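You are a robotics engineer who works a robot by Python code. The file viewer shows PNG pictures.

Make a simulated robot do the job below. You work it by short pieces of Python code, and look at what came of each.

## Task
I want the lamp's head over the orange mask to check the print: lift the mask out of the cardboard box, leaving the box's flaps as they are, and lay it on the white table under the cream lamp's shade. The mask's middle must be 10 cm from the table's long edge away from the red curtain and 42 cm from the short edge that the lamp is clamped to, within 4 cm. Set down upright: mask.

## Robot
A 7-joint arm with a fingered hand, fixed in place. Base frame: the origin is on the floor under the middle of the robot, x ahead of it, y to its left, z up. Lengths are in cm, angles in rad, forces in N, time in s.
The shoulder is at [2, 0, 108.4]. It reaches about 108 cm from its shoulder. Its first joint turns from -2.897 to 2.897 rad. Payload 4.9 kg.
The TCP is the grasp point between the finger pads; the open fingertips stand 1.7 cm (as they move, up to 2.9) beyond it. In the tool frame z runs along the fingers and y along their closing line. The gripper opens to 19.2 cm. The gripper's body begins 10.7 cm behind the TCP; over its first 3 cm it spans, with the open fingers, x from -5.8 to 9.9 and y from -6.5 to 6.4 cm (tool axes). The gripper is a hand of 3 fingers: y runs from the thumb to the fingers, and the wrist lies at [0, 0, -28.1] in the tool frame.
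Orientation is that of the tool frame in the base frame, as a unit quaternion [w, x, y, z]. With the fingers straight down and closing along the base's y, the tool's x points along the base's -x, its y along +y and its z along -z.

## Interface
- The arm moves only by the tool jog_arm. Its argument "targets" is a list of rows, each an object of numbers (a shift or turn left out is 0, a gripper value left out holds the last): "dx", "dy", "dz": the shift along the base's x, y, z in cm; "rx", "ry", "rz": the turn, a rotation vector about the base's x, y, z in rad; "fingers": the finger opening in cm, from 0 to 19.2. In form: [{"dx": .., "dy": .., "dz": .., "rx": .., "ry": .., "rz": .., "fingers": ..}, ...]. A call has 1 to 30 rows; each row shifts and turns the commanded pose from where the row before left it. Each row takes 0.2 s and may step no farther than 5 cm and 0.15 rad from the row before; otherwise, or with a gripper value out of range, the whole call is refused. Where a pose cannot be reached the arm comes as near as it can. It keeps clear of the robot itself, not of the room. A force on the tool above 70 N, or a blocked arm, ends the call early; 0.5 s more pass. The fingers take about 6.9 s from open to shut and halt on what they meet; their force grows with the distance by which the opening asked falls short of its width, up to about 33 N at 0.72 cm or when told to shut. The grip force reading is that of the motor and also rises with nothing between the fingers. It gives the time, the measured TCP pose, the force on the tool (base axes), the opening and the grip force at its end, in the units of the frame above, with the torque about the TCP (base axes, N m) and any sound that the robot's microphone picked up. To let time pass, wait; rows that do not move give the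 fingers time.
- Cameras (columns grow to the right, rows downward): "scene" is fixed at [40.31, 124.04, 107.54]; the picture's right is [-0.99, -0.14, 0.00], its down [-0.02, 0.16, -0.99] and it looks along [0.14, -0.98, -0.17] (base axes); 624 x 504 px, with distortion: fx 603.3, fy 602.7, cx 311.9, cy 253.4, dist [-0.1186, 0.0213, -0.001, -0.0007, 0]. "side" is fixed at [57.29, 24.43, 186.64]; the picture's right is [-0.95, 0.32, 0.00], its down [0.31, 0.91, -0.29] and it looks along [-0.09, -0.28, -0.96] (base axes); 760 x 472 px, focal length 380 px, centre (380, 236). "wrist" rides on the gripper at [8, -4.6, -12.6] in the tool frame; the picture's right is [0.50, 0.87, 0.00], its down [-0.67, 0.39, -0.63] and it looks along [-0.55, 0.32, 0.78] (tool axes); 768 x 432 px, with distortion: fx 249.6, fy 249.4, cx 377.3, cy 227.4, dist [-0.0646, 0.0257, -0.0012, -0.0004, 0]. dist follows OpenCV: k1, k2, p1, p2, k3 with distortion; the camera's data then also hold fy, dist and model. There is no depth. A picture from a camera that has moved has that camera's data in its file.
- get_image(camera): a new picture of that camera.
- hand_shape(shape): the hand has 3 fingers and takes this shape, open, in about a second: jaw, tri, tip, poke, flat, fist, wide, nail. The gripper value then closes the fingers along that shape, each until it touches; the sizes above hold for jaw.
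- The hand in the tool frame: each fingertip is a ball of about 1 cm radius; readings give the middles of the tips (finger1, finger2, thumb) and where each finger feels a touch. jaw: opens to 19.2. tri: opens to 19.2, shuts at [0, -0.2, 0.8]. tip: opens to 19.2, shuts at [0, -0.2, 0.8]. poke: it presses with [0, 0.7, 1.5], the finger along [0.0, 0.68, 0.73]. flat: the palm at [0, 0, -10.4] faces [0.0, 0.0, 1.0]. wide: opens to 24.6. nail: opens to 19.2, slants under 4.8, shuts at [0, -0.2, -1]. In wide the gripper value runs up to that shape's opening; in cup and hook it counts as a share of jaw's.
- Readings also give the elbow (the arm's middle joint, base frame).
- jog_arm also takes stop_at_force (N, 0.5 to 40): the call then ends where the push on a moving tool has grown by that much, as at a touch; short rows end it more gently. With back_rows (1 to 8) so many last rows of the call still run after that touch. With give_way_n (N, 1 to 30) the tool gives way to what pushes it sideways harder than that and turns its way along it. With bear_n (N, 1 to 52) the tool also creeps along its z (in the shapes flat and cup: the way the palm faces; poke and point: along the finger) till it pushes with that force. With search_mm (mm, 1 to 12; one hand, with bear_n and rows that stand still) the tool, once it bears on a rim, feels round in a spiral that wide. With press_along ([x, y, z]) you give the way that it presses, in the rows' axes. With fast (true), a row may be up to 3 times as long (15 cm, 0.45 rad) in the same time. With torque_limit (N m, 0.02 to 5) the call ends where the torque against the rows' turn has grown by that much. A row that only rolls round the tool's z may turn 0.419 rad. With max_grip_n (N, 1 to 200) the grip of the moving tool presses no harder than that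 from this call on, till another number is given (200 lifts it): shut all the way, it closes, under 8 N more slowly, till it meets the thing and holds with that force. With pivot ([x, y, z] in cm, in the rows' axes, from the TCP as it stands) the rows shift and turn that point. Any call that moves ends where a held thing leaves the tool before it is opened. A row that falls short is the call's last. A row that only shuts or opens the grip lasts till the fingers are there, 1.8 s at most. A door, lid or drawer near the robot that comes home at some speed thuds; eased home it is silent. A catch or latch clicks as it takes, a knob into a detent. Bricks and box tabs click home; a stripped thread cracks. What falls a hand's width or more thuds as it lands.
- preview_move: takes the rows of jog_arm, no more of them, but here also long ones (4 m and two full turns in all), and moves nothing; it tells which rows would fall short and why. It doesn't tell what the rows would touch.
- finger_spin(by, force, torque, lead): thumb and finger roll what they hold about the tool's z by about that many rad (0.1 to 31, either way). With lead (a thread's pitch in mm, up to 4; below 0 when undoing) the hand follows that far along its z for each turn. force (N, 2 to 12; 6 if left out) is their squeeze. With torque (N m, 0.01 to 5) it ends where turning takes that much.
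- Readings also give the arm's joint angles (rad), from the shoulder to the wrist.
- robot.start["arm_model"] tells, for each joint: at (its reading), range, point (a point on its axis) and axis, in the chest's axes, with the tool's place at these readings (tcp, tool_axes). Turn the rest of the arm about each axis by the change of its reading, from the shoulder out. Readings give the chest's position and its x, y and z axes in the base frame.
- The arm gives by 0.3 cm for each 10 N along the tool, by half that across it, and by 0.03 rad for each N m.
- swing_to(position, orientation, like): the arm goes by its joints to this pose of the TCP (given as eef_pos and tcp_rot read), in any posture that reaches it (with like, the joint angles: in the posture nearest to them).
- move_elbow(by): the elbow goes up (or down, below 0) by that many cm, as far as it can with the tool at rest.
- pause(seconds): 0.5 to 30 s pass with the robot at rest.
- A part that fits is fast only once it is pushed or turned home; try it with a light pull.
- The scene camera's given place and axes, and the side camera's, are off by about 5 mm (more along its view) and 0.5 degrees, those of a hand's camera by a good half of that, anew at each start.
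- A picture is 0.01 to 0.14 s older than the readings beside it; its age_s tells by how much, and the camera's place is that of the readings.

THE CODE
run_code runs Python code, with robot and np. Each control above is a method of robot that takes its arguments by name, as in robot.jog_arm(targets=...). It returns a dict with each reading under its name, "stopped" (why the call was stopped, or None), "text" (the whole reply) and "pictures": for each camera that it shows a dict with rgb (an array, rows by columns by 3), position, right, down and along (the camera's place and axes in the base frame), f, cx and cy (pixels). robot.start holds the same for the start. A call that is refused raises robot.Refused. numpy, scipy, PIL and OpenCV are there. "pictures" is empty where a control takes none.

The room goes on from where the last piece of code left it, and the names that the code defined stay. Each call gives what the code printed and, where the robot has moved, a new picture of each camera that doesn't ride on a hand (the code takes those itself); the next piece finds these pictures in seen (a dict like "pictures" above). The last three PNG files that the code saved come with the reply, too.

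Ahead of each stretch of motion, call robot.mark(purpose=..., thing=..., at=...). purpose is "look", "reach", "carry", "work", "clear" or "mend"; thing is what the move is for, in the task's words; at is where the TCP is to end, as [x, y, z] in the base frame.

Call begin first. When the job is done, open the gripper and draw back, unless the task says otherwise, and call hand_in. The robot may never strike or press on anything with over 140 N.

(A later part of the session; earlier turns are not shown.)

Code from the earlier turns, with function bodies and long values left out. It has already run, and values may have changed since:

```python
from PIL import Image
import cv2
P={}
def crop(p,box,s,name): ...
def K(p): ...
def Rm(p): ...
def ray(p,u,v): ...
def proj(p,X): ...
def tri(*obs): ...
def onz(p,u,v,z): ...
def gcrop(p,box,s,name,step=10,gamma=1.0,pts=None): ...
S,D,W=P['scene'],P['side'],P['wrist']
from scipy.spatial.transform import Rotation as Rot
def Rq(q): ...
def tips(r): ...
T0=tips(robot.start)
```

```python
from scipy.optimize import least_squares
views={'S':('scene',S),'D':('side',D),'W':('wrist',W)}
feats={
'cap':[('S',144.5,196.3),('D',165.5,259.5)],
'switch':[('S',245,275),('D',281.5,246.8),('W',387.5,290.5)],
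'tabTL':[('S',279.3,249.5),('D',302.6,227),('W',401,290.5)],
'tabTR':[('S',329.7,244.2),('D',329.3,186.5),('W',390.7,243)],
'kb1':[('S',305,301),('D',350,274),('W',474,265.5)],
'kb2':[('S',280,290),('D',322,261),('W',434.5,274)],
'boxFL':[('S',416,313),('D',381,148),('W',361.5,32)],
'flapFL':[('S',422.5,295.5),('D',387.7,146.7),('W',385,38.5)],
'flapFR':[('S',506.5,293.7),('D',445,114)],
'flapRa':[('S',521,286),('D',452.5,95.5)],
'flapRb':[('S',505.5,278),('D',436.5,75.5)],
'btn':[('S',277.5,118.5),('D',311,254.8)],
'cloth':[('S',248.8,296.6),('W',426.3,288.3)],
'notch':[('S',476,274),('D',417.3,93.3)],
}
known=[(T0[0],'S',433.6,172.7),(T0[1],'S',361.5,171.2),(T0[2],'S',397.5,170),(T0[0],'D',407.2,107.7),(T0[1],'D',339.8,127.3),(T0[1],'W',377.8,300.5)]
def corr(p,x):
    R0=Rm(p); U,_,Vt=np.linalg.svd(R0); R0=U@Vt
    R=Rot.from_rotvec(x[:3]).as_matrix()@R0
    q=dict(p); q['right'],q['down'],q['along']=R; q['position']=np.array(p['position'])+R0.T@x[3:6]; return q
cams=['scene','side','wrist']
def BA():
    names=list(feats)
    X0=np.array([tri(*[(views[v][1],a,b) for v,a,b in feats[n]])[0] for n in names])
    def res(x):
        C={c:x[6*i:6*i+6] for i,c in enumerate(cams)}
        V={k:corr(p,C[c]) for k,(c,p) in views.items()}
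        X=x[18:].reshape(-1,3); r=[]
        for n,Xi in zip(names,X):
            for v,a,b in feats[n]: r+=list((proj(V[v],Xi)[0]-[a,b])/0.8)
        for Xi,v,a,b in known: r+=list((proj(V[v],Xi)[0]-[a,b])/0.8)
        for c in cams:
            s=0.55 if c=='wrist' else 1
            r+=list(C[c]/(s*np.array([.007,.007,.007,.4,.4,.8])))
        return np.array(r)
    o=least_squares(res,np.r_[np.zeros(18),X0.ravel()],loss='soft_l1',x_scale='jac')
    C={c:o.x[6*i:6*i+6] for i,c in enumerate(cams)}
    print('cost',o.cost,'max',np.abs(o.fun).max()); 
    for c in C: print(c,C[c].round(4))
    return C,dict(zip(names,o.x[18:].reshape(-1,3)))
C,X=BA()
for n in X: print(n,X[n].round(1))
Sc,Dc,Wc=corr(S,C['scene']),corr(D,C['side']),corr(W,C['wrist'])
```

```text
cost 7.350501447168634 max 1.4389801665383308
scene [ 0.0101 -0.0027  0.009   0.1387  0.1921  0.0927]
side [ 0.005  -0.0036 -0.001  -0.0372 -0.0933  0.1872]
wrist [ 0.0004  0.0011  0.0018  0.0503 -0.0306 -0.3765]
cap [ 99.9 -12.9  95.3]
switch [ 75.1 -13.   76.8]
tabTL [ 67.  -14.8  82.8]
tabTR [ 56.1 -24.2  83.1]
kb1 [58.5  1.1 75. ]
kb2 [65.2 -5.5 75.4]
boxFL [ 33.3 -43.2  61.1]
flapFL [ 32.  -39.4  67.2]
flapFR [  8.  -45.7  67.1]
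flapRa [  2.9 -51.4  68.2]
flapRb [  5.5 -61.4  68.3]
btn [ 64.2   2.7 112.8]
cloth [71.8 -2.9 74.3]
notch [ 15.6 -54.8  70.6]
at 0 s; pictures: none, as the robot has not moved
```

```python
zt=73.0
def fitl(pts):
    pts=np.array(pts)[:,:2]; c=pts.mean(0); d=np.linalg.svd(pts-c)[2][0]; n=np.array([-d[1],d[0]]); print(((pts-c)@n).round(2)); return c,d
longp=[onz(Dc,*q,zt) for q in [(399,220.5),(377.5,262),(366.5,284),(346,325),(320,377),(300,417)]]+[onz(Wc,*q,zt) for q in [(498,165),(495,240),(490.5,320)]]
shortp=[onz(Dc,*q,73.5) for q in [(353,175),(375,185),(392,192.5),(290,144),(320,159)]]+[onz(Wc,*q,70.5) for q in [(390,153),(460,137.5),(280,183.5)]]
print(np.round(longp,1),np.round(shortp,1))
c1,d1=fitl(longp);c2,d2=fitl(shortp)
t=np.linalg.solve(np.array([d1,-d2]).T,c2-c1); corner=c1+d1*t[0]
if d1[0]<0:d1=-d1
if d2[0]<0:d2=-d2
print(corner,d1,d2,np.degrees(np.arccos(d1@d2)))
nin=np.array([d1[1],-d1[0]])
tgt=corner+42*d1+10*nin; print('target',tgt)
print('far corners',onz(Dc,134,351,73),onz(Dc,290,438,73),onz(Dc,272,135,73))
print('crumple',onz(Dc,287,345,75),'mug',onz(Dc,265,384,84))
# shade: axis and rim
def shade(x):
    c=x[:3];a=np.array([np.cos(x[3])*np.cos(x[4]),np.sin(x[3])*np.cos(x[4]),np.sin(x[4])]);r=x[5]
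    u=np.cross(a,[0,0,1]);u/=np.linalg.norm(u);v=np.cross(a,u);th=np.linspace(0,2*np.pi,720)
    return c+r*(np.outer(np.cos(th),u)+np.outer(np.sin(th),v)),a
def rs(x):
    pts,a=shade(x); r=[]
    for p,qs in [(Sc,[(198.7,139),(240,190),(218,165)]),(Dc,[(243.3,286),(247,300),(258,314),(270,319.5)])]:
        uv=proj(p,pts)
        for q in qs: r.append(np.linalg.norm(uv-q,axis=1).min())
    r+=list(np.cross(X['btn']-x[:3],a)*3)
    return r
o=least_squares(rs,[76,3,103,0,-0.7,7.5]);print(o.x,o.fun.round(1))
rim,ax=shade(o.x); print('lowest',rim[rim[:,2].argmin()]); shx=o.x
th=np.linspace(0,2*np.pi,30)
circ=np.c_[tgt[0]+7*np.cos(th),tgt[1]+7*np.sin(th),74+0*th]
pts=np.vstack([rim[::20],circ,circ+[0,0,18],[[*tgt,74],[*corner,74]]])
gcrop(Sc,(100,80,430,380),4,'a.png',20,1,pts)
gcrop(Dc,(200,170,425,445),4,'b.png',20,1,pts)
gcrop(Sc,(435,255,505,305),16,'c.png',5,0.8)
```

```text
[[ 38.6 -10.8  73. ]
 [ 49.3  -0.3  73. ]
 [ 54.6   5.1  73. ]
 [ 64.   14.5  73. ]
 [ 75.2  25.8  73. ]
 [ 83.2  33.8  73. ]
 [ 37.5 -12.2  73. ]
 [ 51.    1.3  73. ]
 [ 76.3  26.7  73. ]] [[ 47.5 -30.2  73.5]
 [ 41.9 -24.5  73.5]
 [ 37.6 -20.3  73.5]
 [ 64.  -47.8  73.5]
 [ 56.1 -39.2  73.5]
 [ 46.4 -29.7  70.5]
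 [ 37.6 -20.4  70.5]
 [ 63.  -45.7  70.5]]
[ 0.17 -0.02 -0.    0.02  0.05  0.07 -0.09 -0.09 -0.11]
[ 0.2   0.13  0.01 -0.36 -0.01 -0.28 -0.08  0.39]
[ 33.46226457 -16.1075581 ] [0.70642917 0.70778374] [ 0.69961519 -0.71451983] 90.65874025559023
target [70.21012727  6.55506722]
far corners [123.36741109   1.87948954  73.        ] [87.11606091 37.9302395  73.        ] [ 68.91878038 -53.4235177   73.        ]
crumple [81.26815621 14.57735697 75.        ] mug [86.99713461 22.71412889 84.        ]
[ 75.45629805   5.61198525 103.63531128   0.2518027   -0.66651153
   6.59820987] [ 0.1  0.   0.1  0.   0.3  0.4  0.2  0.1 -0.   0.1]
lowest [71.50202896  4.60958241 98.44924166]
at 0 s; pictures: a.png, b.png, c.png
```

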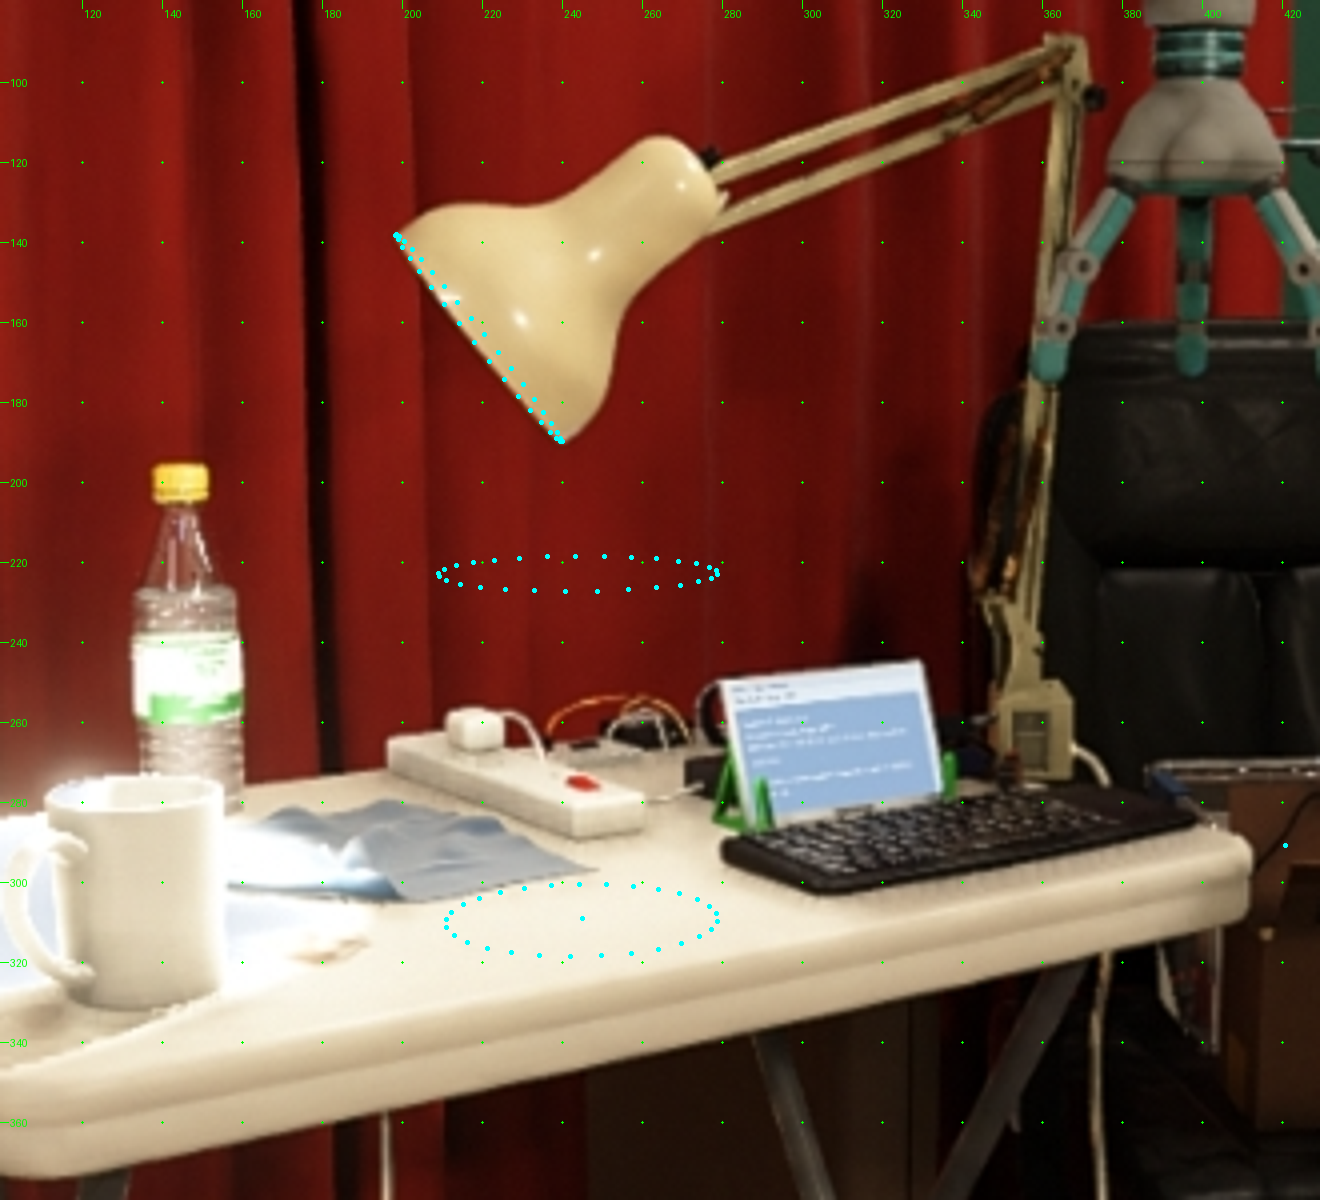

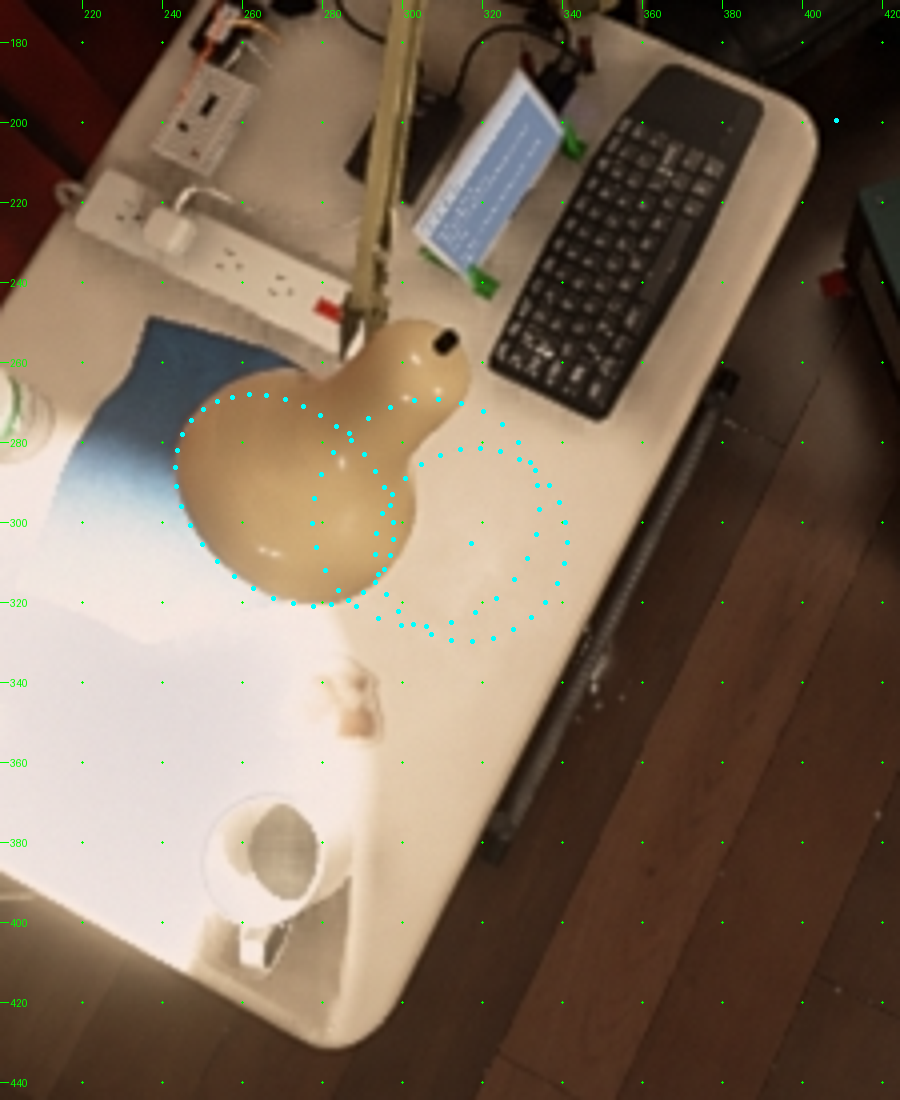

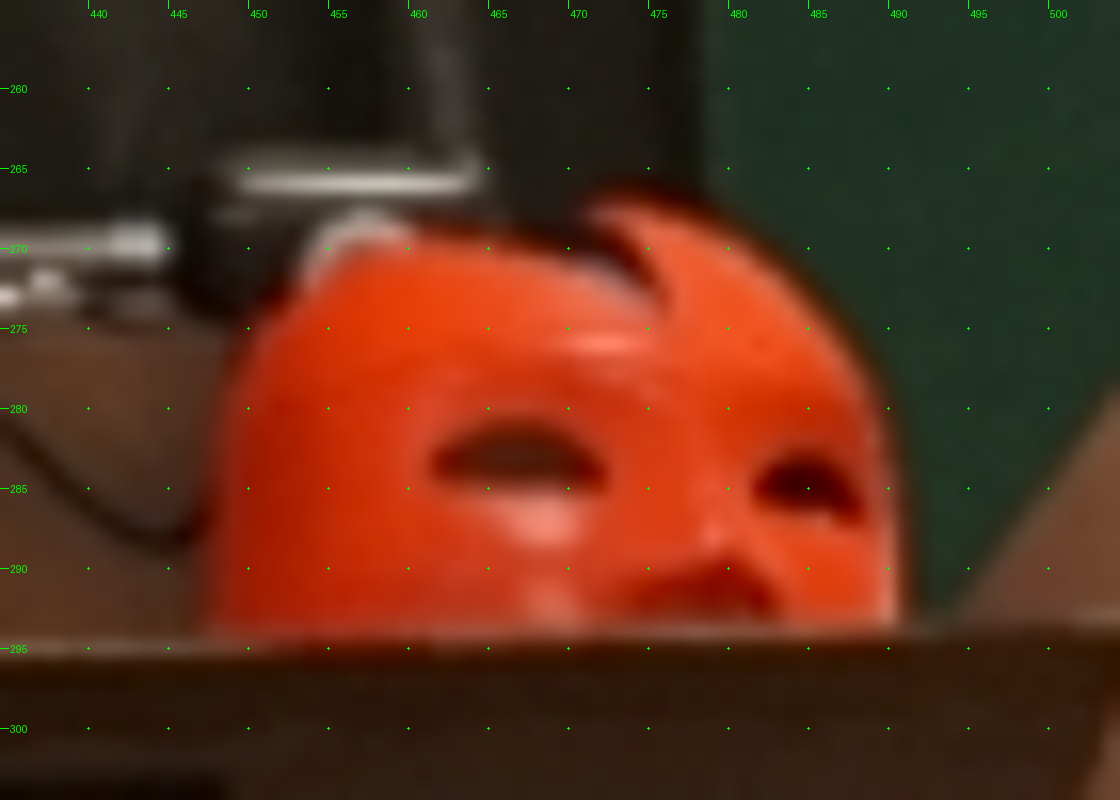

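```python
for n,a,b in [('eyeR',(485,285),(424.2,96.8)),('eyeL inner',(472,284.5),(415.3,103)),('topR',(472,267),(413,78.5)),('notch',(476,274),(417.3,93.3)),('nose',(479.5,289),(421,107))]:
    print(n,tri((Sc,*a),(Dc,*b)))
for z in [47,50,53,56,59,62,65]:
    print(z,[onz(Dc,*q,z).round(1) for q in [(409,130),(399,122),(394.5,100),(426,120),(427.5,100)]])
for u in [447,491]:
    o,r=ray(Sc,u,290)
    print([(o+r*(y-o[1])/r[1]).round(1) for y in (-54,-58,-62)])
print('box bottom',tri((Sc,414,362),(Dc,381,165.5)),'FR top',tri((Sc,502,311),(Dc,436.5,115.5)),'back flap L',tri((Sc,406.5,277),(Dc,362.5,109)))
ims=[robot.get_image(camera='side')['pictures']['side']['rgb'].astype(float) for i in range(6)]
Dm=dict(Dc);Dm['rgb']=np.mean(ims,0)
gcrop(Dm,(350,60,460,170),10,'a.png',10,0.55)
```

```text
eyeR (array([ 12.7, -54.8,  67.3]), [0.05, 0.05])
eyeL inner (array([ 16.8, -53.1,  67.7]), [0.01, 0.01])
topR (array([ 15.8, -60.4,  71.7]), [0.41, 0.41])
notch (array([ 15.6, -54.8,  70.6]), [0.04, 0.04])
nose (array([ 14.9, -51.5,  66.8]), [0.16, 0.16])
47 [array([ 16.8, -55.1,  47. ]), array([ 19.5, -60.1,  47. ]), array([ 17.6, -70.9,  47. ]), array([  8.4, -57.3,  47. ]), array([  4.2, -66.3,  47. ])]
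50 [array([ 17.7, -53.4,  50. ]), array([ 20.3, -58.2,  50. ]), array([ 18.5, -68.8,  50. ]), array([  9.4, -55.6,  50. ]), array([  5.4, -64.4,  50. ])]
53 [array([ 18.6, -51.7,  53. ]), array([ 21.1, -56.4,  53. ]), array([ 19.4, -66.8,  53. ]), array([ 10.5, -53.8,  53. ]), array([  6.5, -62.4,  53. ])]
56 [array([ 19.4, -50. ,  56. ]), array([ 21.9, -54.6,  56. ]), array([ 20.2, -64.7,  56. ]), array([ 11.5, -52. ,  56. ]), array([  7.7, -60.5,  56. ])]
59 [array([ 20.3, -48.3,  59. ]), array([ 22.7, -52.8,  59. ]), array([ 21.1, -62.7,  59. ]), array([ 12.6, -50.3,  59. ]), array([  8.8, -58.5,  59. ])]
62 [array([ 21.2, -46.6,  62. ]), array([ 23.5, -51. ,  62. ]), array([ 21.9, -60.7,  62. ]), array([ 13.6, -48.5,  62. ]), array([  9.9, -56.6,  62. ])]
65 [array([ 22. , -44.9,  65. ]), array([ 24.4, -49.2,  65. ]), array([ 22.8, -58.6,  65. ]), array([ 14.7, -46.8,  65. ]), array([ 11.1, -54.6,  65. ])]
[array([ 23.9, -54. ,  65.6]), array([ 23.6, -58. ,  64.6]), array([ 23.2, -62. ,  63.7])]
[array([ 11. , -54. ,  66.1]), array([ 10.3, -58. ,  65.1]), array([  9.7, -62. ,  64.2])]
box bottom (array([ 33.1, -43.7,  46.2]), [0.04, 0.04]) FR top (array([  8.4, -49.8,  60.8]), [0.3, 0.3]) back flap L (array([ 36. , -56.3,  68.6]), [0.05, 0.05])
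at 0 s; pictures: a.png
```

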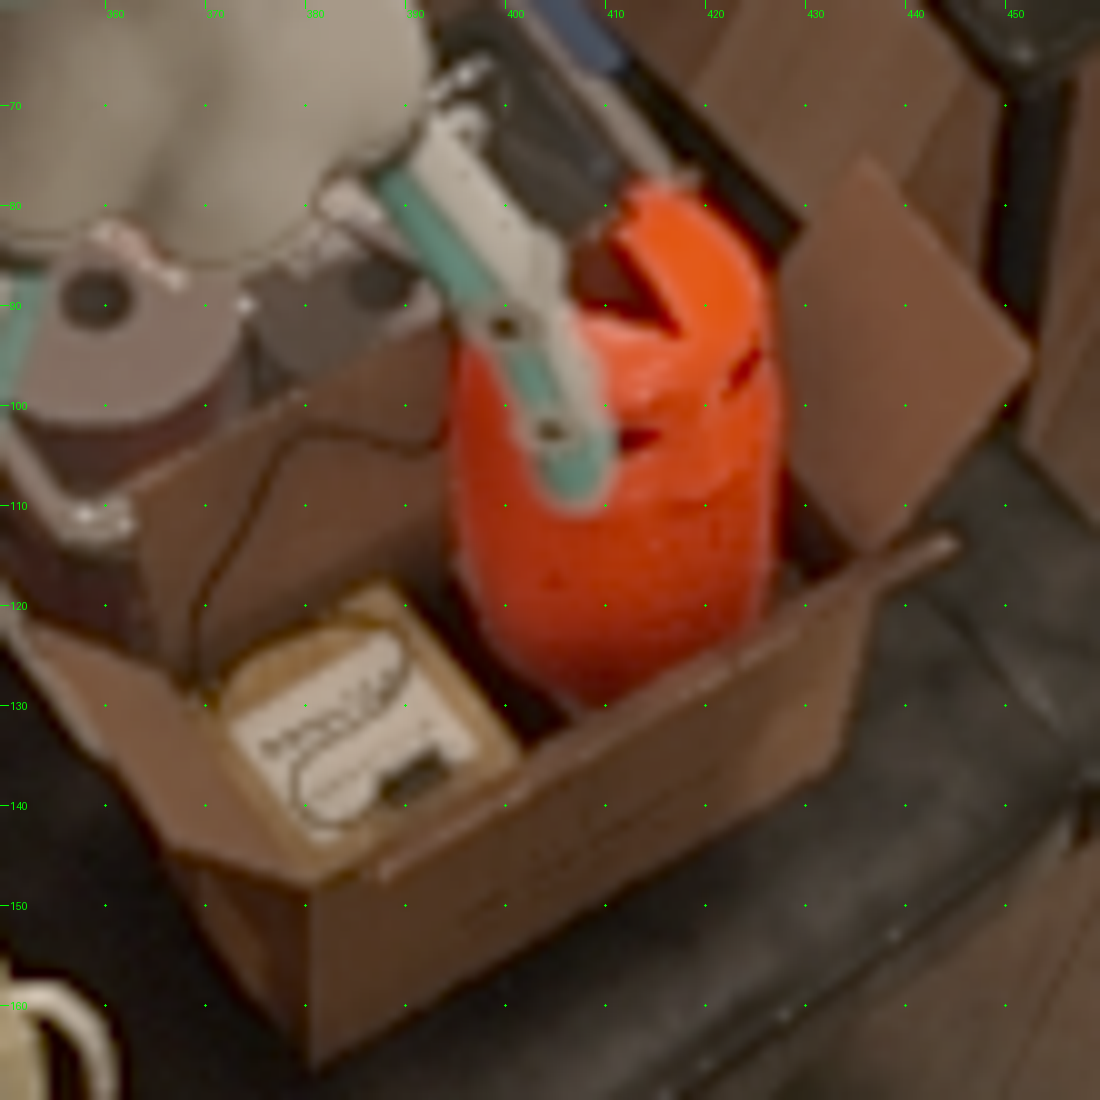

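```python
def Rtool(head,tilt,roll=0):
    h,t=np.radians(head),np.radians(tilt)
    f=np.array([np.cos(h),np.sin(h),0]);z=f*np.sin(t)+np.array([0,0,-np.cos(t)])
    y=-(f*np.cos(t)+np.array([0,0,np.sin(t)]));x=np.cross(y,z)
    return Rot.from_matrix(np.c_[x,y,z])*Rot.from_rotvec([0,0,np.radians(roll)])
last=robot.start
def rows_to(wps,step=3.5,rstep=0.1,f1=None,start=None,ease=True):
    p0,R0=start if start else (np.array(last['eef_pos']),Rq(last['tcp_rot']))
    ps=[p0]+[np.array(w[0],float) for w in wps];Rs=[R0]+[w[1] for w in wps]
    L=np.r_[0,np.cumsum([max(np.linalg.norm(ps[i+1]-ps[i])/step,(Rs[i+1]*Rs[i].inv()).magnitude()/rstep,1e-6) for i in range(len(wps))])]
    n=int(np.ceil(L[-1]))+(1 if ease else 0); w=np.ones(n)
    if ease and n>2: w[0]=w[-1]=0.5
    s=np.cumsum(w)/w.sum()*L[-1]
    rows=[];pp,Rp=p0,R0
    for k,si in enumerate(s):
        i=min(np.searchsorted(L,si,side='right')-1,len(wps)-1);a=(si-L[i])/(L[i+1]-L[i])
        p=ps[i]+a*(ps[i+1]-ps[i]);R=Rot.from_rotvec(a*(Rs[i+1]*Rs[i].inv()).as_rotvec())*Rs[i]
        d=p-pp;rv=(R*Rp.inv()).as_rotvec();pp,Rp=p,R
        row=dict(zip(['dx','dy','dz','rx','ry','rz'],map(float,np.r_[d,rv])))
        if f1 is not None: row['fingers']=float(f1)
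        rows.append(row)
    return rows
def go(rows,**k):
    global last
    last=robot.jog_arm(targets=rows,**k);print(last['text']);return last
def snap(c,n=1):
    ps=[robot.get_image(camera=c)['pictures'][c] for i in range(n)]
    p=dict(ps[-1]);p['rgb']=np.mean([q['rgb'].astype(float) for q in ps],0).round().astype(np.uint8);return p
rows=rows_to([((20,-53,87),Rtool(-76,20))])
print(robot.preview_move(targets=rows)['text'])
robot.mark(purpose='reach',thing='orange mask',at=[20,-53,87])
go(rows)
W1=snap('wrist',3);W1c=corr(W1,C['wrist']);r1=last
S1=snap('scene',3);D1=snap('side',3)
gcrop(W1c,(0,0,768,432),2,'a.png',40,0.7)
```

```text
every row is in reach
fingertips at the last pose, as now bent (base frame): [[10.0, -50.8, 84.4], [27.7, -46.3, 84.5], [22.4, -63.0, 89.9]]
time: 2.5
eef_pos: [19.99, -53.06, 87.08]
tcp_rot: [0.022, -0.119, 0.978, -0.172]
ft_force: [0.5, -0.3, -0.1]
ft_torque: [0.06, 0.01, 0.02]
gripper_width: 19.19
finger_force: 0.0
shape: jaw
fingertips: [[9.13, 5.26, 0.85], [-9.14, 5.36, 0.86], [0.02, -10.66, 0.86]]
joint angles: [1.086, 0.086, 0.391, 1.913, -0.195, 0.421, -2.733]
elbow: [8.07, -11.79, 140.72]
joints allow a turn about the tool's z of: [5.76, -0.175]
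chest position: [-0.06, 0.07, 108.46]
chest axes: [[1.0, 0.0002, 0.0], [-0.0002, 1.0, 0.0], [0.0, 0.0, 1.0]]
at 2 s; pictures: scene, side, a.png
```

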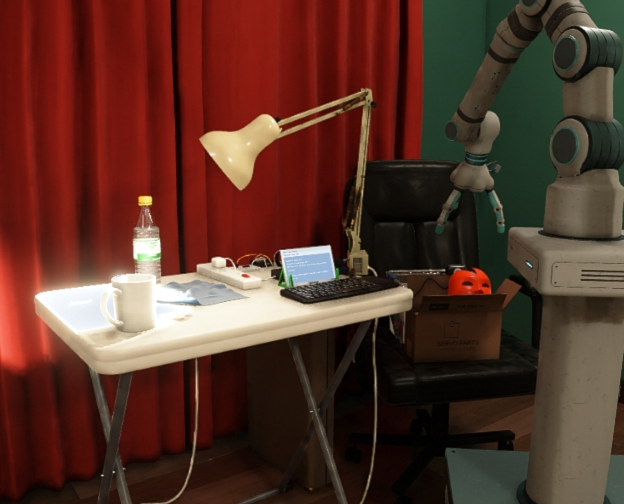

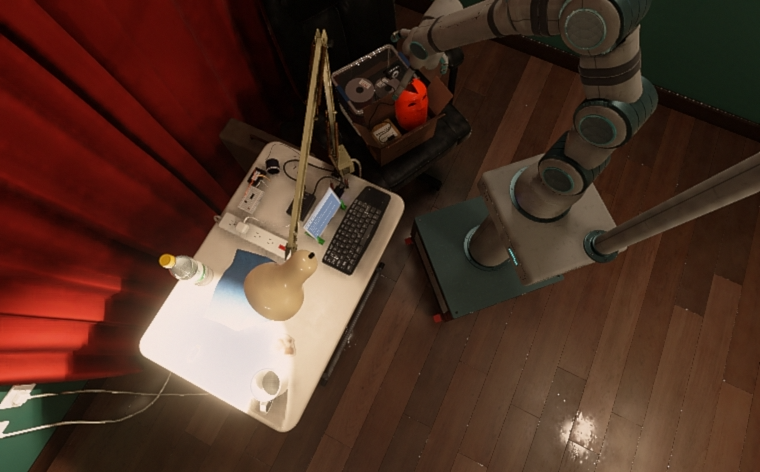

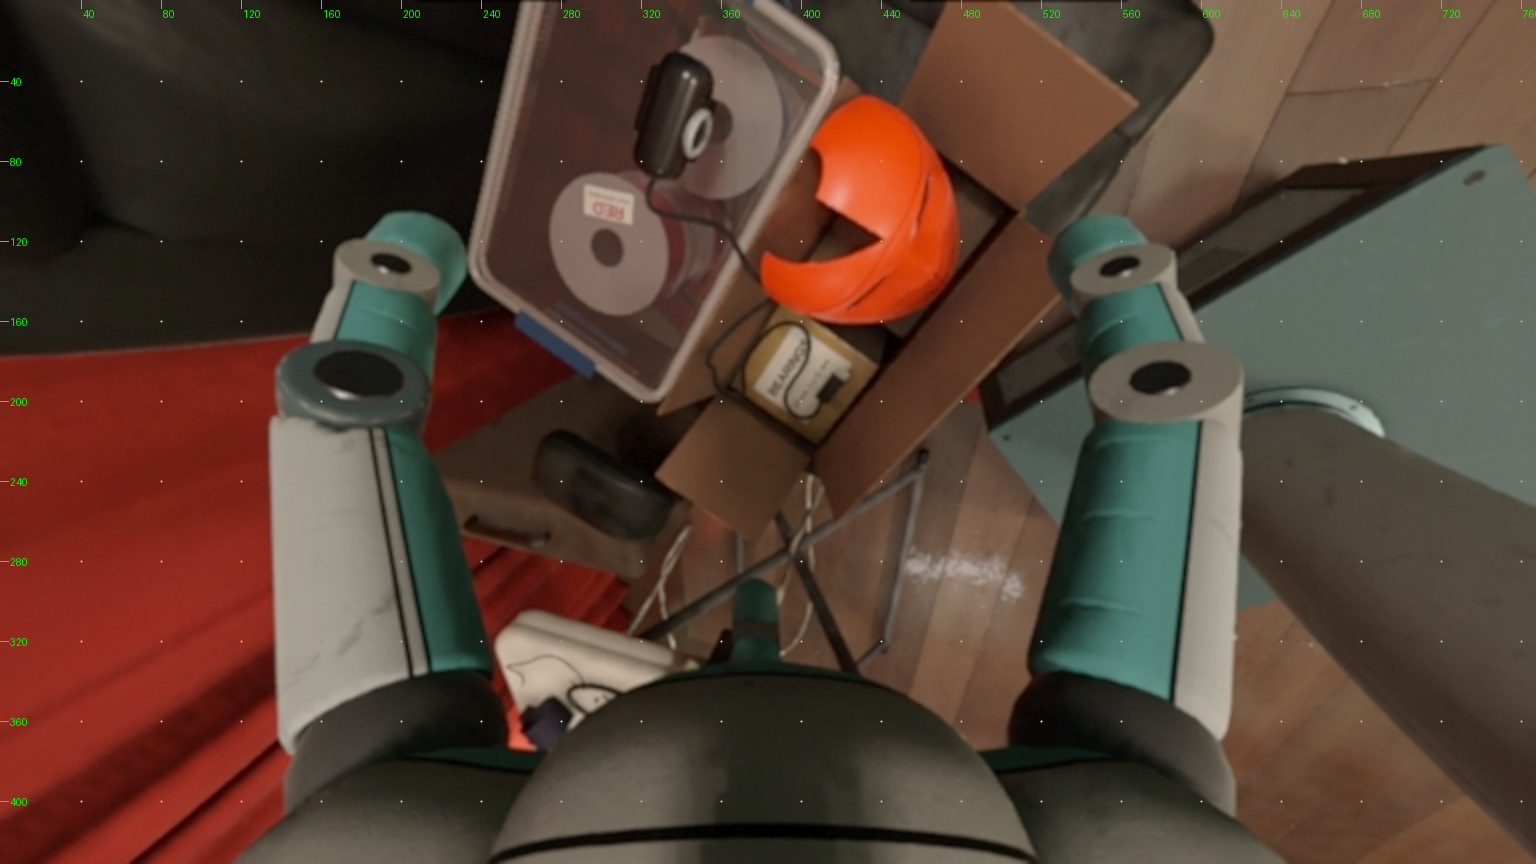

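```python
W1=snap('wrist',8);W1c=corr(W1,C['wrist']);D1=snap('side',8)
gcrop(W1c,(350,25,530,205),7,'a.png',10,0.6)
gcrop(D1,(370,60,450,150),13,'b.png',10,0.6)
g=dict(D1);a=D1['rgb'].astype(float);g['rgb']=np.repeat(np.clip((a[...,0]*0.6+a[...,1]*1.2),0,255)[...,None],3,2)
gcrop(g,(385,70,440,140),16,'c.png',5,1)
```

```text
at 2 s; pictures: a.png, b.png, c.png
```

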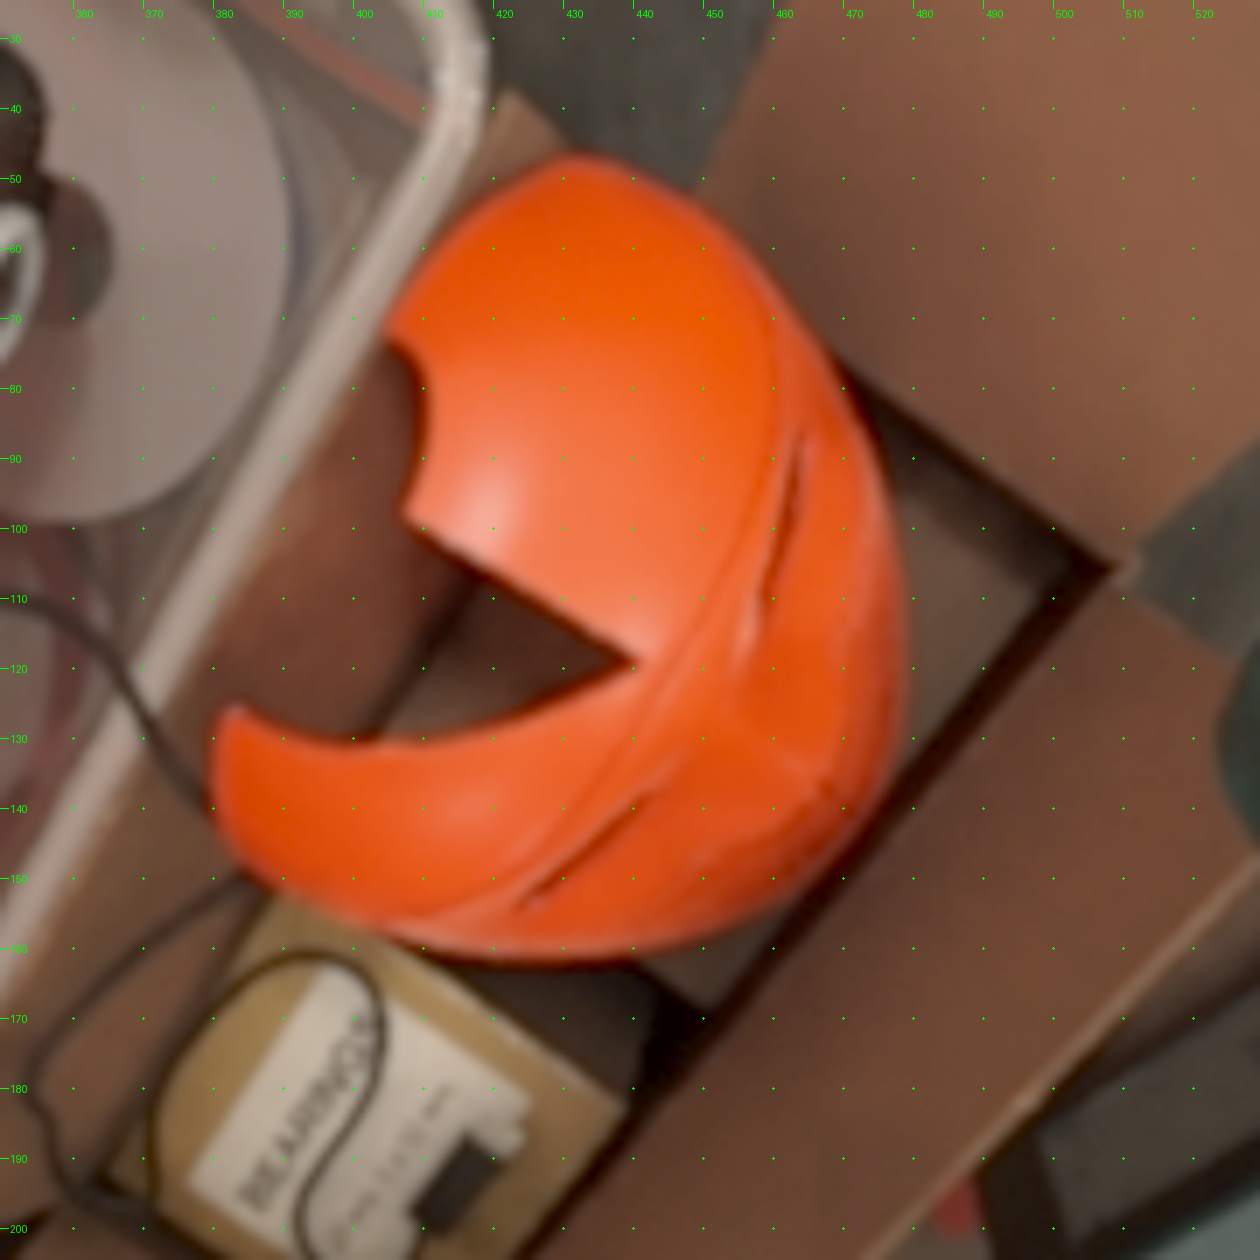

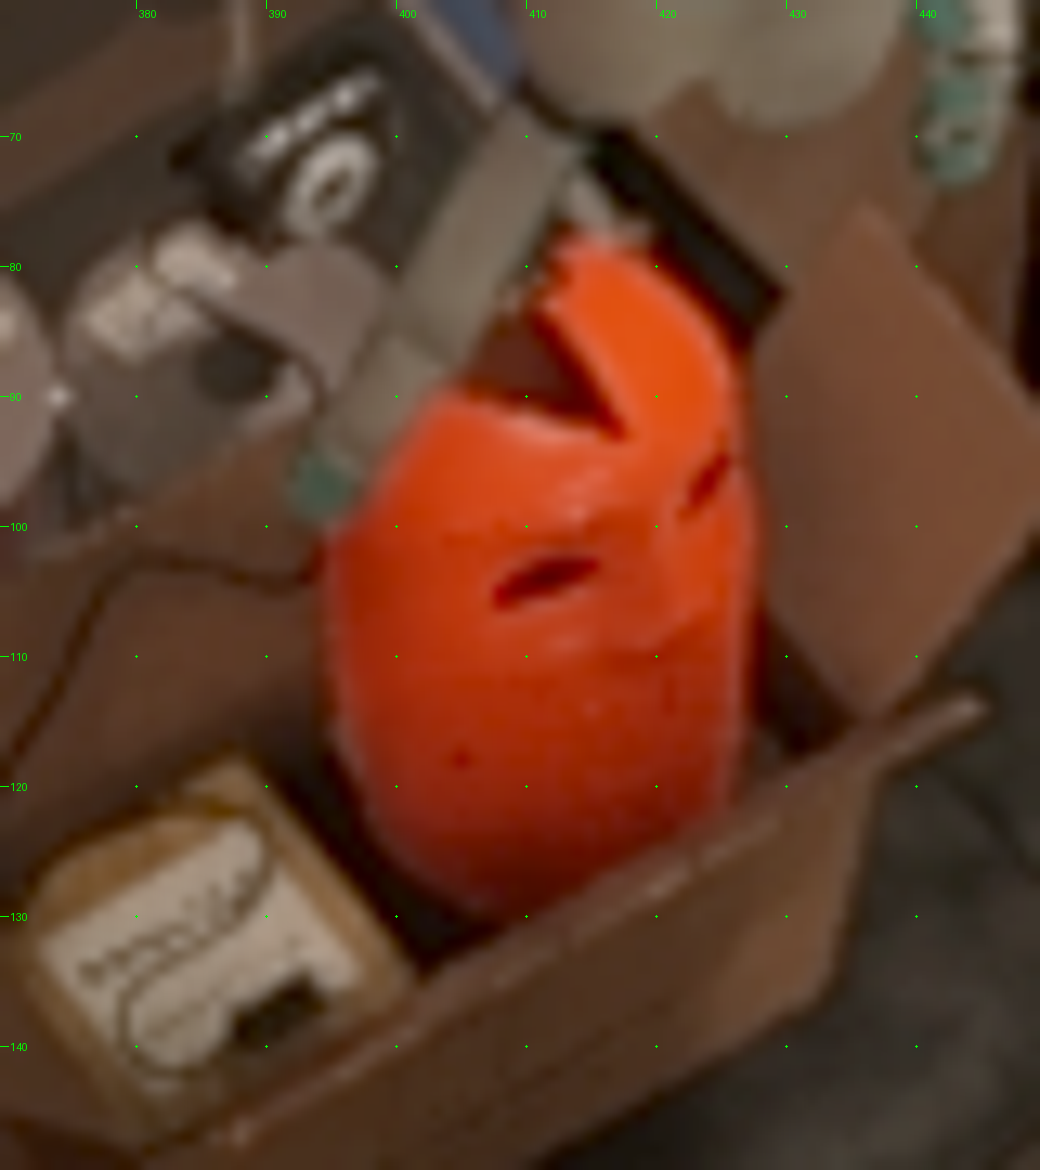

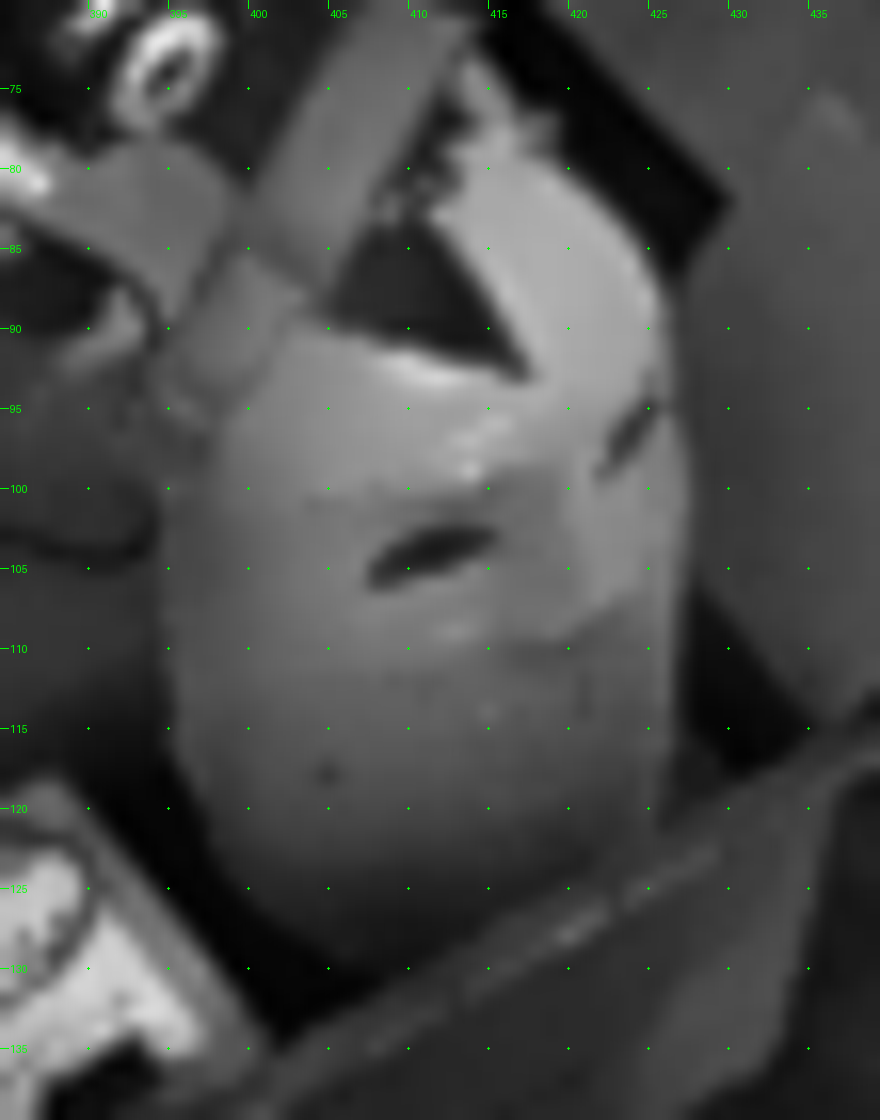

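```python
views['W1']=('wrist',W1)
feats['notch'].append(('W1',441,119))
feats['flapRa'].append(('W1',568.5,51.5))
feats['flapFL'].append(('W1',417.5,255.5))
feats['boxFL'].append(('W1',405,231.5))
feats['boxFR']=[('S',502,311),('D',436.5,115.5),('W1',510,106.5)]
feats['eyeLin']=[('S',472.5,284.7),('D',415.6,103),('W1',445,136.5)]
feats['eyeLout']=[('S',461.3,284),('D',407.4,106),('W1',423.5,154)]
feats['eyeRin']=[('S',481.5,285.5),('D',421.8,99.3),('W1',457,117)]
feats['eyeRout']=[('S',488.5,287),('D',425.5,94.5),('W1',464,87)]
feats['top1']=[('D',411,83),('W1',406.7,99),('S',471,267.5)]
feats['top2']=[('D',412.3,78),('W1',404.3,72)]
feats['top3']=[('D',402.5,90),('W1',382,125)]
feats['flapLa']=[('W',282,53),('W1',327,236.5)]
feats['flapLb']=[('W',350,74),('W1',375,271.5)]
feats['bear1']=[('D',388,118),('W1',390,150)]
feats['bear2']=[('D',402,135),('W1',439.5,183)]
feats['backL']=[('S',406.5,277),('D',362.5,109),('W1',328,206.5)]
C,X=BA()
for n in X: print(n,X[n].round(1))
Sc,Dc,Wc,W1c=corr(S,C['scene']),corr(D,C['side']),corr(W,C['wrist']),corr(W1,C['wrist'])
T1=tips(r1);print(T1,proj(Sc,T1),proj(Dc,T1),W1c['position'])
# top-down rectified view
def ortho(p,z,x0,x1,y0,y1,s,name,gamma=0.6):
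    from PIL import ImageDraw
    xs=np.arange(x0,x1,1/s);ys=np.arange(y1,y0,-1/s);gx,gy=np.meshgrid(xs,ys)
    uv=proj(p,np.c_[gx.ravel(),gy.ravel(),np.full(gx.size,z)]).reshape(*gx.shape,2).astype(np.float32)
    a=(255*(p['rgb']/255.)**gamma).astype(np.uint8)
    im=Image.fromarray(cv2.remap(a,uv[...,0],uv[...,1],cv2.INTER_CUBIC));d=ImageDraw.Draw(im)
    for x in range(int(x0),int(x1),2):
        d.text(((x-x0)*s,2),str(x),fill=(0,255,0))
        for y in range(int(y0),int(y1),2): d.ellipse([(x-x0)*s-1,(y1-y)*s-1,(x-x0)*s+1,(y1-y)*s+1],fill=(0,255,0))
    for y in range(int(y0),int(y1),2): d.text((2,(y1-y)*s),str(y),fill=(0,255,0))
    im.save(name)
ortho(W1c,65,0,40,-72,-38,30,'a.png')
gcrop(corr(S1,C['scene']),(420,150,530,310),7,'b.png',10,0.7,T1)
```

```text
cost 27.746546908694906 max 5.884369430013265
scene [ 0.0099 -0.0028  0.0094  0.0931  0.2883 -0.2722]
side [ 0.006  -0.004  -0.0028 -0.0627 -0.1072 -0.0531]
wrist [ 5.000e-04  1.200e-03  5.200e-03 -5.900e-03 -7.100e-02 -5.855e-01]
cap [100.  -12.9  95.2]
switch [ 75.2 -13.   76.8]
tabTL [ 67.1 -14.8  82.8]
tabTR [ 56.1 -24.2  83. ]
kb1 [58.5  1.2 74.8]
kb2 [65.2 -5.4 75.3]
boxFL [ 33.2 -43.4  60.8]
flapFL [ 31.9 -39.7  66.7]
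flapFR [  7.9 -45.6  67. ]
flapRa [  2.7 -51.3  68.1]
flapRb [  5.4 -61.2  68.3]
btn [ 64.2   2.7 112.8]
cloth [71.8 -2.8 74.2]
notch [ 15.3 -54.7  70.5]
boxFR [  8.5 -49.7  60.8]
eyeLin [ 16.5 -52.7  67.7]
eyeLout [ 19.8 -52.7  67.7]
eyeRin [ 14.  -53.5  67.5]
eyeRout [ 11.5 -55.6  66.6]
top1 [ 16.5 -58.7  71.7]
top2 [ 15.1 -60.9  71.1]
top3 [ 20.9 -58.8  69.8]
flapLa [ 41.6 -52.7  68.1]
flapLb [ 39.  -42.3  68. ]
bear1 [ 26.1 -56.3  58.3]
bear2 [ 23.  -46.6  59.1]
backL [ 36.2 -56.2  68.8]
[[ 10.01486212 -50.73385332  84.46606313]
 [ 27.72845062 -46.25816851  84.46078824]
 [ 22.44162537 -63.07744994  89.91122408]] [[499.8789217  229.98463923]
 [438.78248219 230.22193513]
 [453.22708917 205.73729928]] [[441.87698169  70.63484736]
 [394.88163121  96.96873785]
 [393.43881068  38.1849203 ]] [ 11.72979306 -55.1016368  101.0173049 ]
at 2 s; pictures: a.png, b.png
```

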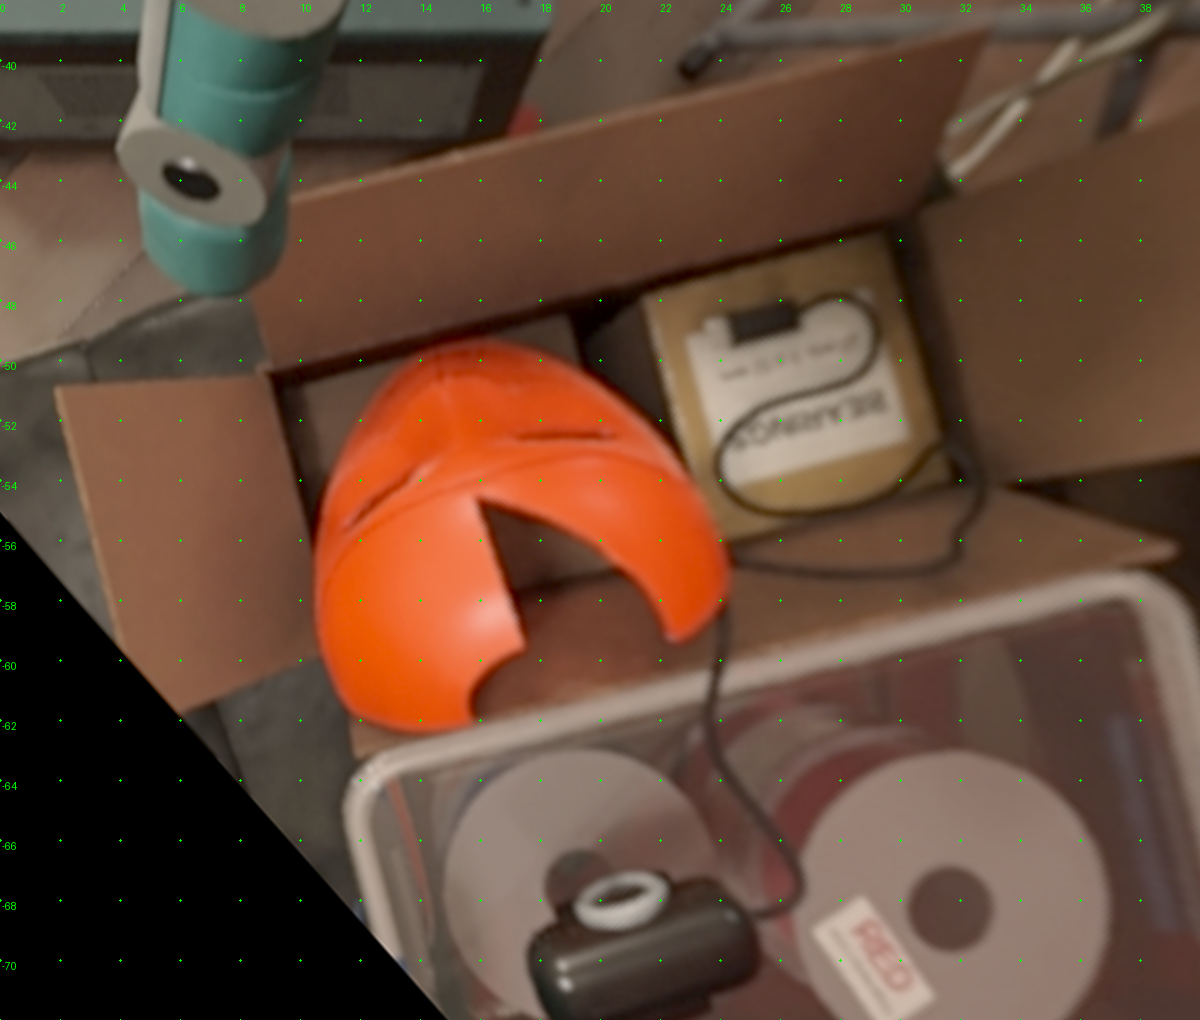

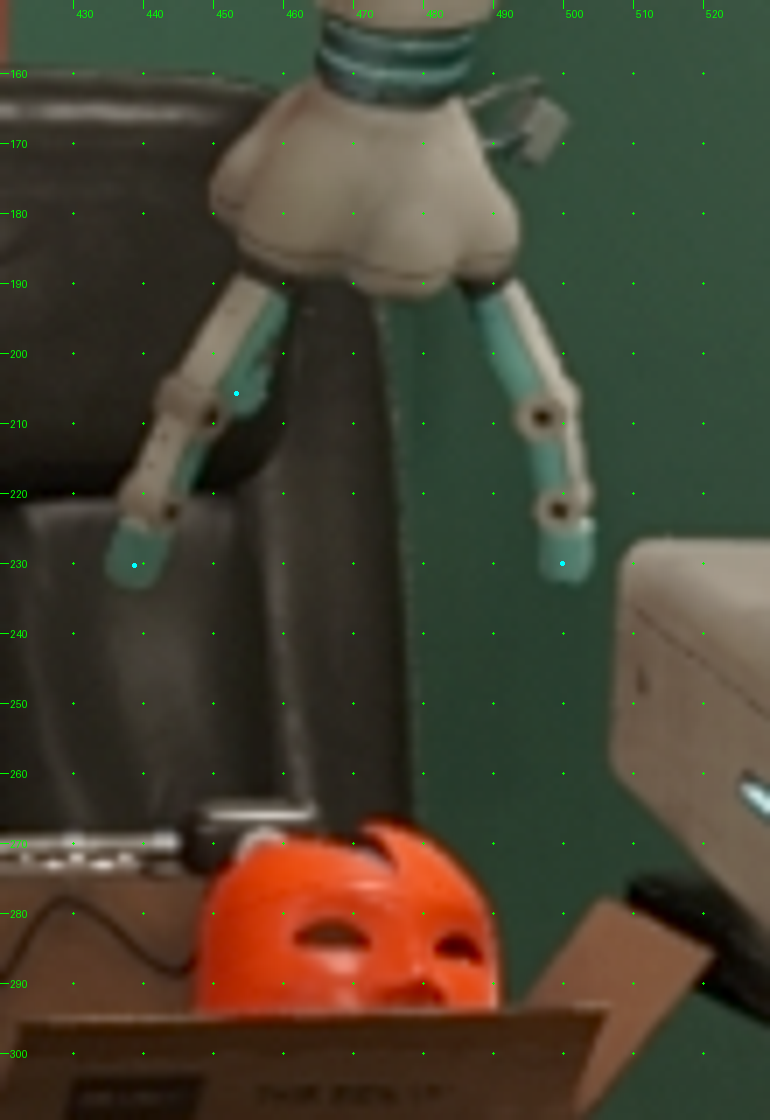

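```python
sil=[(W1c,[(440,48),(450,54),(458,63),(466,74),(473,86),(477,100),(479,115),(477,131),(471,143),(460,153),(445,160),(428,162),(412,160),(398,156),(387,151)]),
(Sc,[(447,293),(447.5,285),(449,278),(452,273.5),(480,268.5),(485,273),(489,279),(490.5,286),(491,292)]),
(Dc,[(420,80),(424,84),(426.5,91),(427.5,100),(427,110),(425.5,120),(410,130.5),(404,128.5),(399,123.5),(395.5,116),(394.3,108),(394.8,101)])]
surf=[X[n] for n in ['notch','eyeLin','eyeLout','eyeRin','eyeRout','top1','top2','top3']]
def ER(x): return Rot.from_euler('ZXY',x[3:6],degrees=True)
def er(x):
    c=x[:3];R=ER(x);a=x[6:9];r=[]
    for p,qs in sil:
        for q in qs:
            o,d=ray(p,*q);o=R.inv().apply(o-c)/a;d=R.inv().apply(d)/a;d/=np.linalg.norm(d)
            r.append((np.linalg.norm(np.cross(o,d))-1)*7)
    for s_ in surf: r.append((np.linalg.norm(R.inv().apply(s_-c)/a)-1)*7)
    r+=[(x[3]-18)/30]
    return np.array(r)
o=least_squares(er,[17,-56,63,18,25,0,6.5,6.5,9]);ex=o.x;print(ex.round(2),o.fun.round(1))
u,v=np.meshgrid(np.linspace(0,2*np.pi,37),np.linspace(-1.5,1.5,21))
E=ex[:3]+ER(ex).apply(np.c_[(np.cos(u)*np.cos(v)).ravel(),(np.sin(u)*np.cos(v)).ravel(),np.sin(v).ravel()]*ex[6:9])
print(E.min(0),E.max(0))
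for n in ['notch','eyeLin','eyeLout','eyeRin','eyeRout','top1','top2','top3']: print(n,ER(ex).inv().apply(X[n]-ex[:3]).round(1))
def hitE(p,u,v):
    o,d=ray(p,u,v);R=ER(ex);a=ex[6:9];o2=R.inv().apply(o-ex[:3])/a;d2=R.inv().apply(d)/a
    A,B,Cc=d2@d2,o2@d2,o2@o2-1;t=(-B-np.sqrt(max(B*B-A*Cc,0)))/A;return o+t*d
for q in [(404,72),(412,60),(422,51),(431,47),(382,125),(380,136),(383,147)]:
    h=hitE(W1c,*q);print(q,h.round(1),ER(ex).inv().apply(h-ex[:3]).round(1))
print('bin corner',tri((W1c,327,199),(Dc,359,112)),'webcam',tri((W1c,348,66),(Dc,395,74),(Sc,457.5,272)))
gcrop(W1c,(350,25,530,205),5,'a.png',10,0.6,E)
gcrop(corr(D1,C['side']),(370,60,450,150),10,'b.png',10,0.6,E)
```

```text
[ 16.93 -56.09  63.08  18.48  31.41 -11.57   6.84   5.66  10.49] [ 0.2  0.1 -0.2 -0.3 -0.3 -0.3 -0.   0.2  0.3  0.1 -0.2 -0.3 -0.2  0.1
  0.5 -0.   0.2  0.5  0.3  0.   0.2  0.3  0.1 -0.1  0.   0.3  0.2 -0.1
 -0.2  0.3 -0.1  0.   0.1  0.  -0.2 -0.6  0.7 -0.3  0.1 -0.2 -0.3 -0.5
 -0.5 -0.5  0. ]
[ 10.17960723 -63.57796245  53.75904669] [ 23.67984189 -48.61167274  72.40232451]
notch [-0.   5.5  5.5]
eyeLin [1.1 5.3 2. ]
eyeLout [4.3 4.3 2. ]
eyeRin [-1.5  5.2  2.4]
eyeRout [-4.5  3.7  2.8]
top1 [0.5 2.5 8.6]
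top2 [-1.4  0.8  9.4]
top3 [4.4 0.2 7. ]
(404, 72) [ 15.  -60.8  71.9] [-1.3  1.3 10. ]
(412, 60) [ 13.8 -61.2  71. ] [-2.7  0.9  9.5]
(422, 51) [ 12.6 -61.3  69.4] [-4.2  0.2  8.3]
(431, 47) [ 11.7 -61.4  67. ] [-5.5 -0.8  6.3]
(382, 125) [ 20.6 -58.7  71. ] [4.3 1.  7.9]
(380, 136) [ 22.5 -58.3  68.3] [ 5.8 -0.5  5.4]
(383, 147) [ 23.5 -57.   67.4] [ 6.9 -0.3  3.9]
bin corner (array([ 37.2, -57.2,  66.2]), [0.19, 0.19]) webcam (array([ 19.7, -66.7,  68.5]), [0.08, 0.06, 0.03])
at 2 s; pictures: a.png, b.png
```

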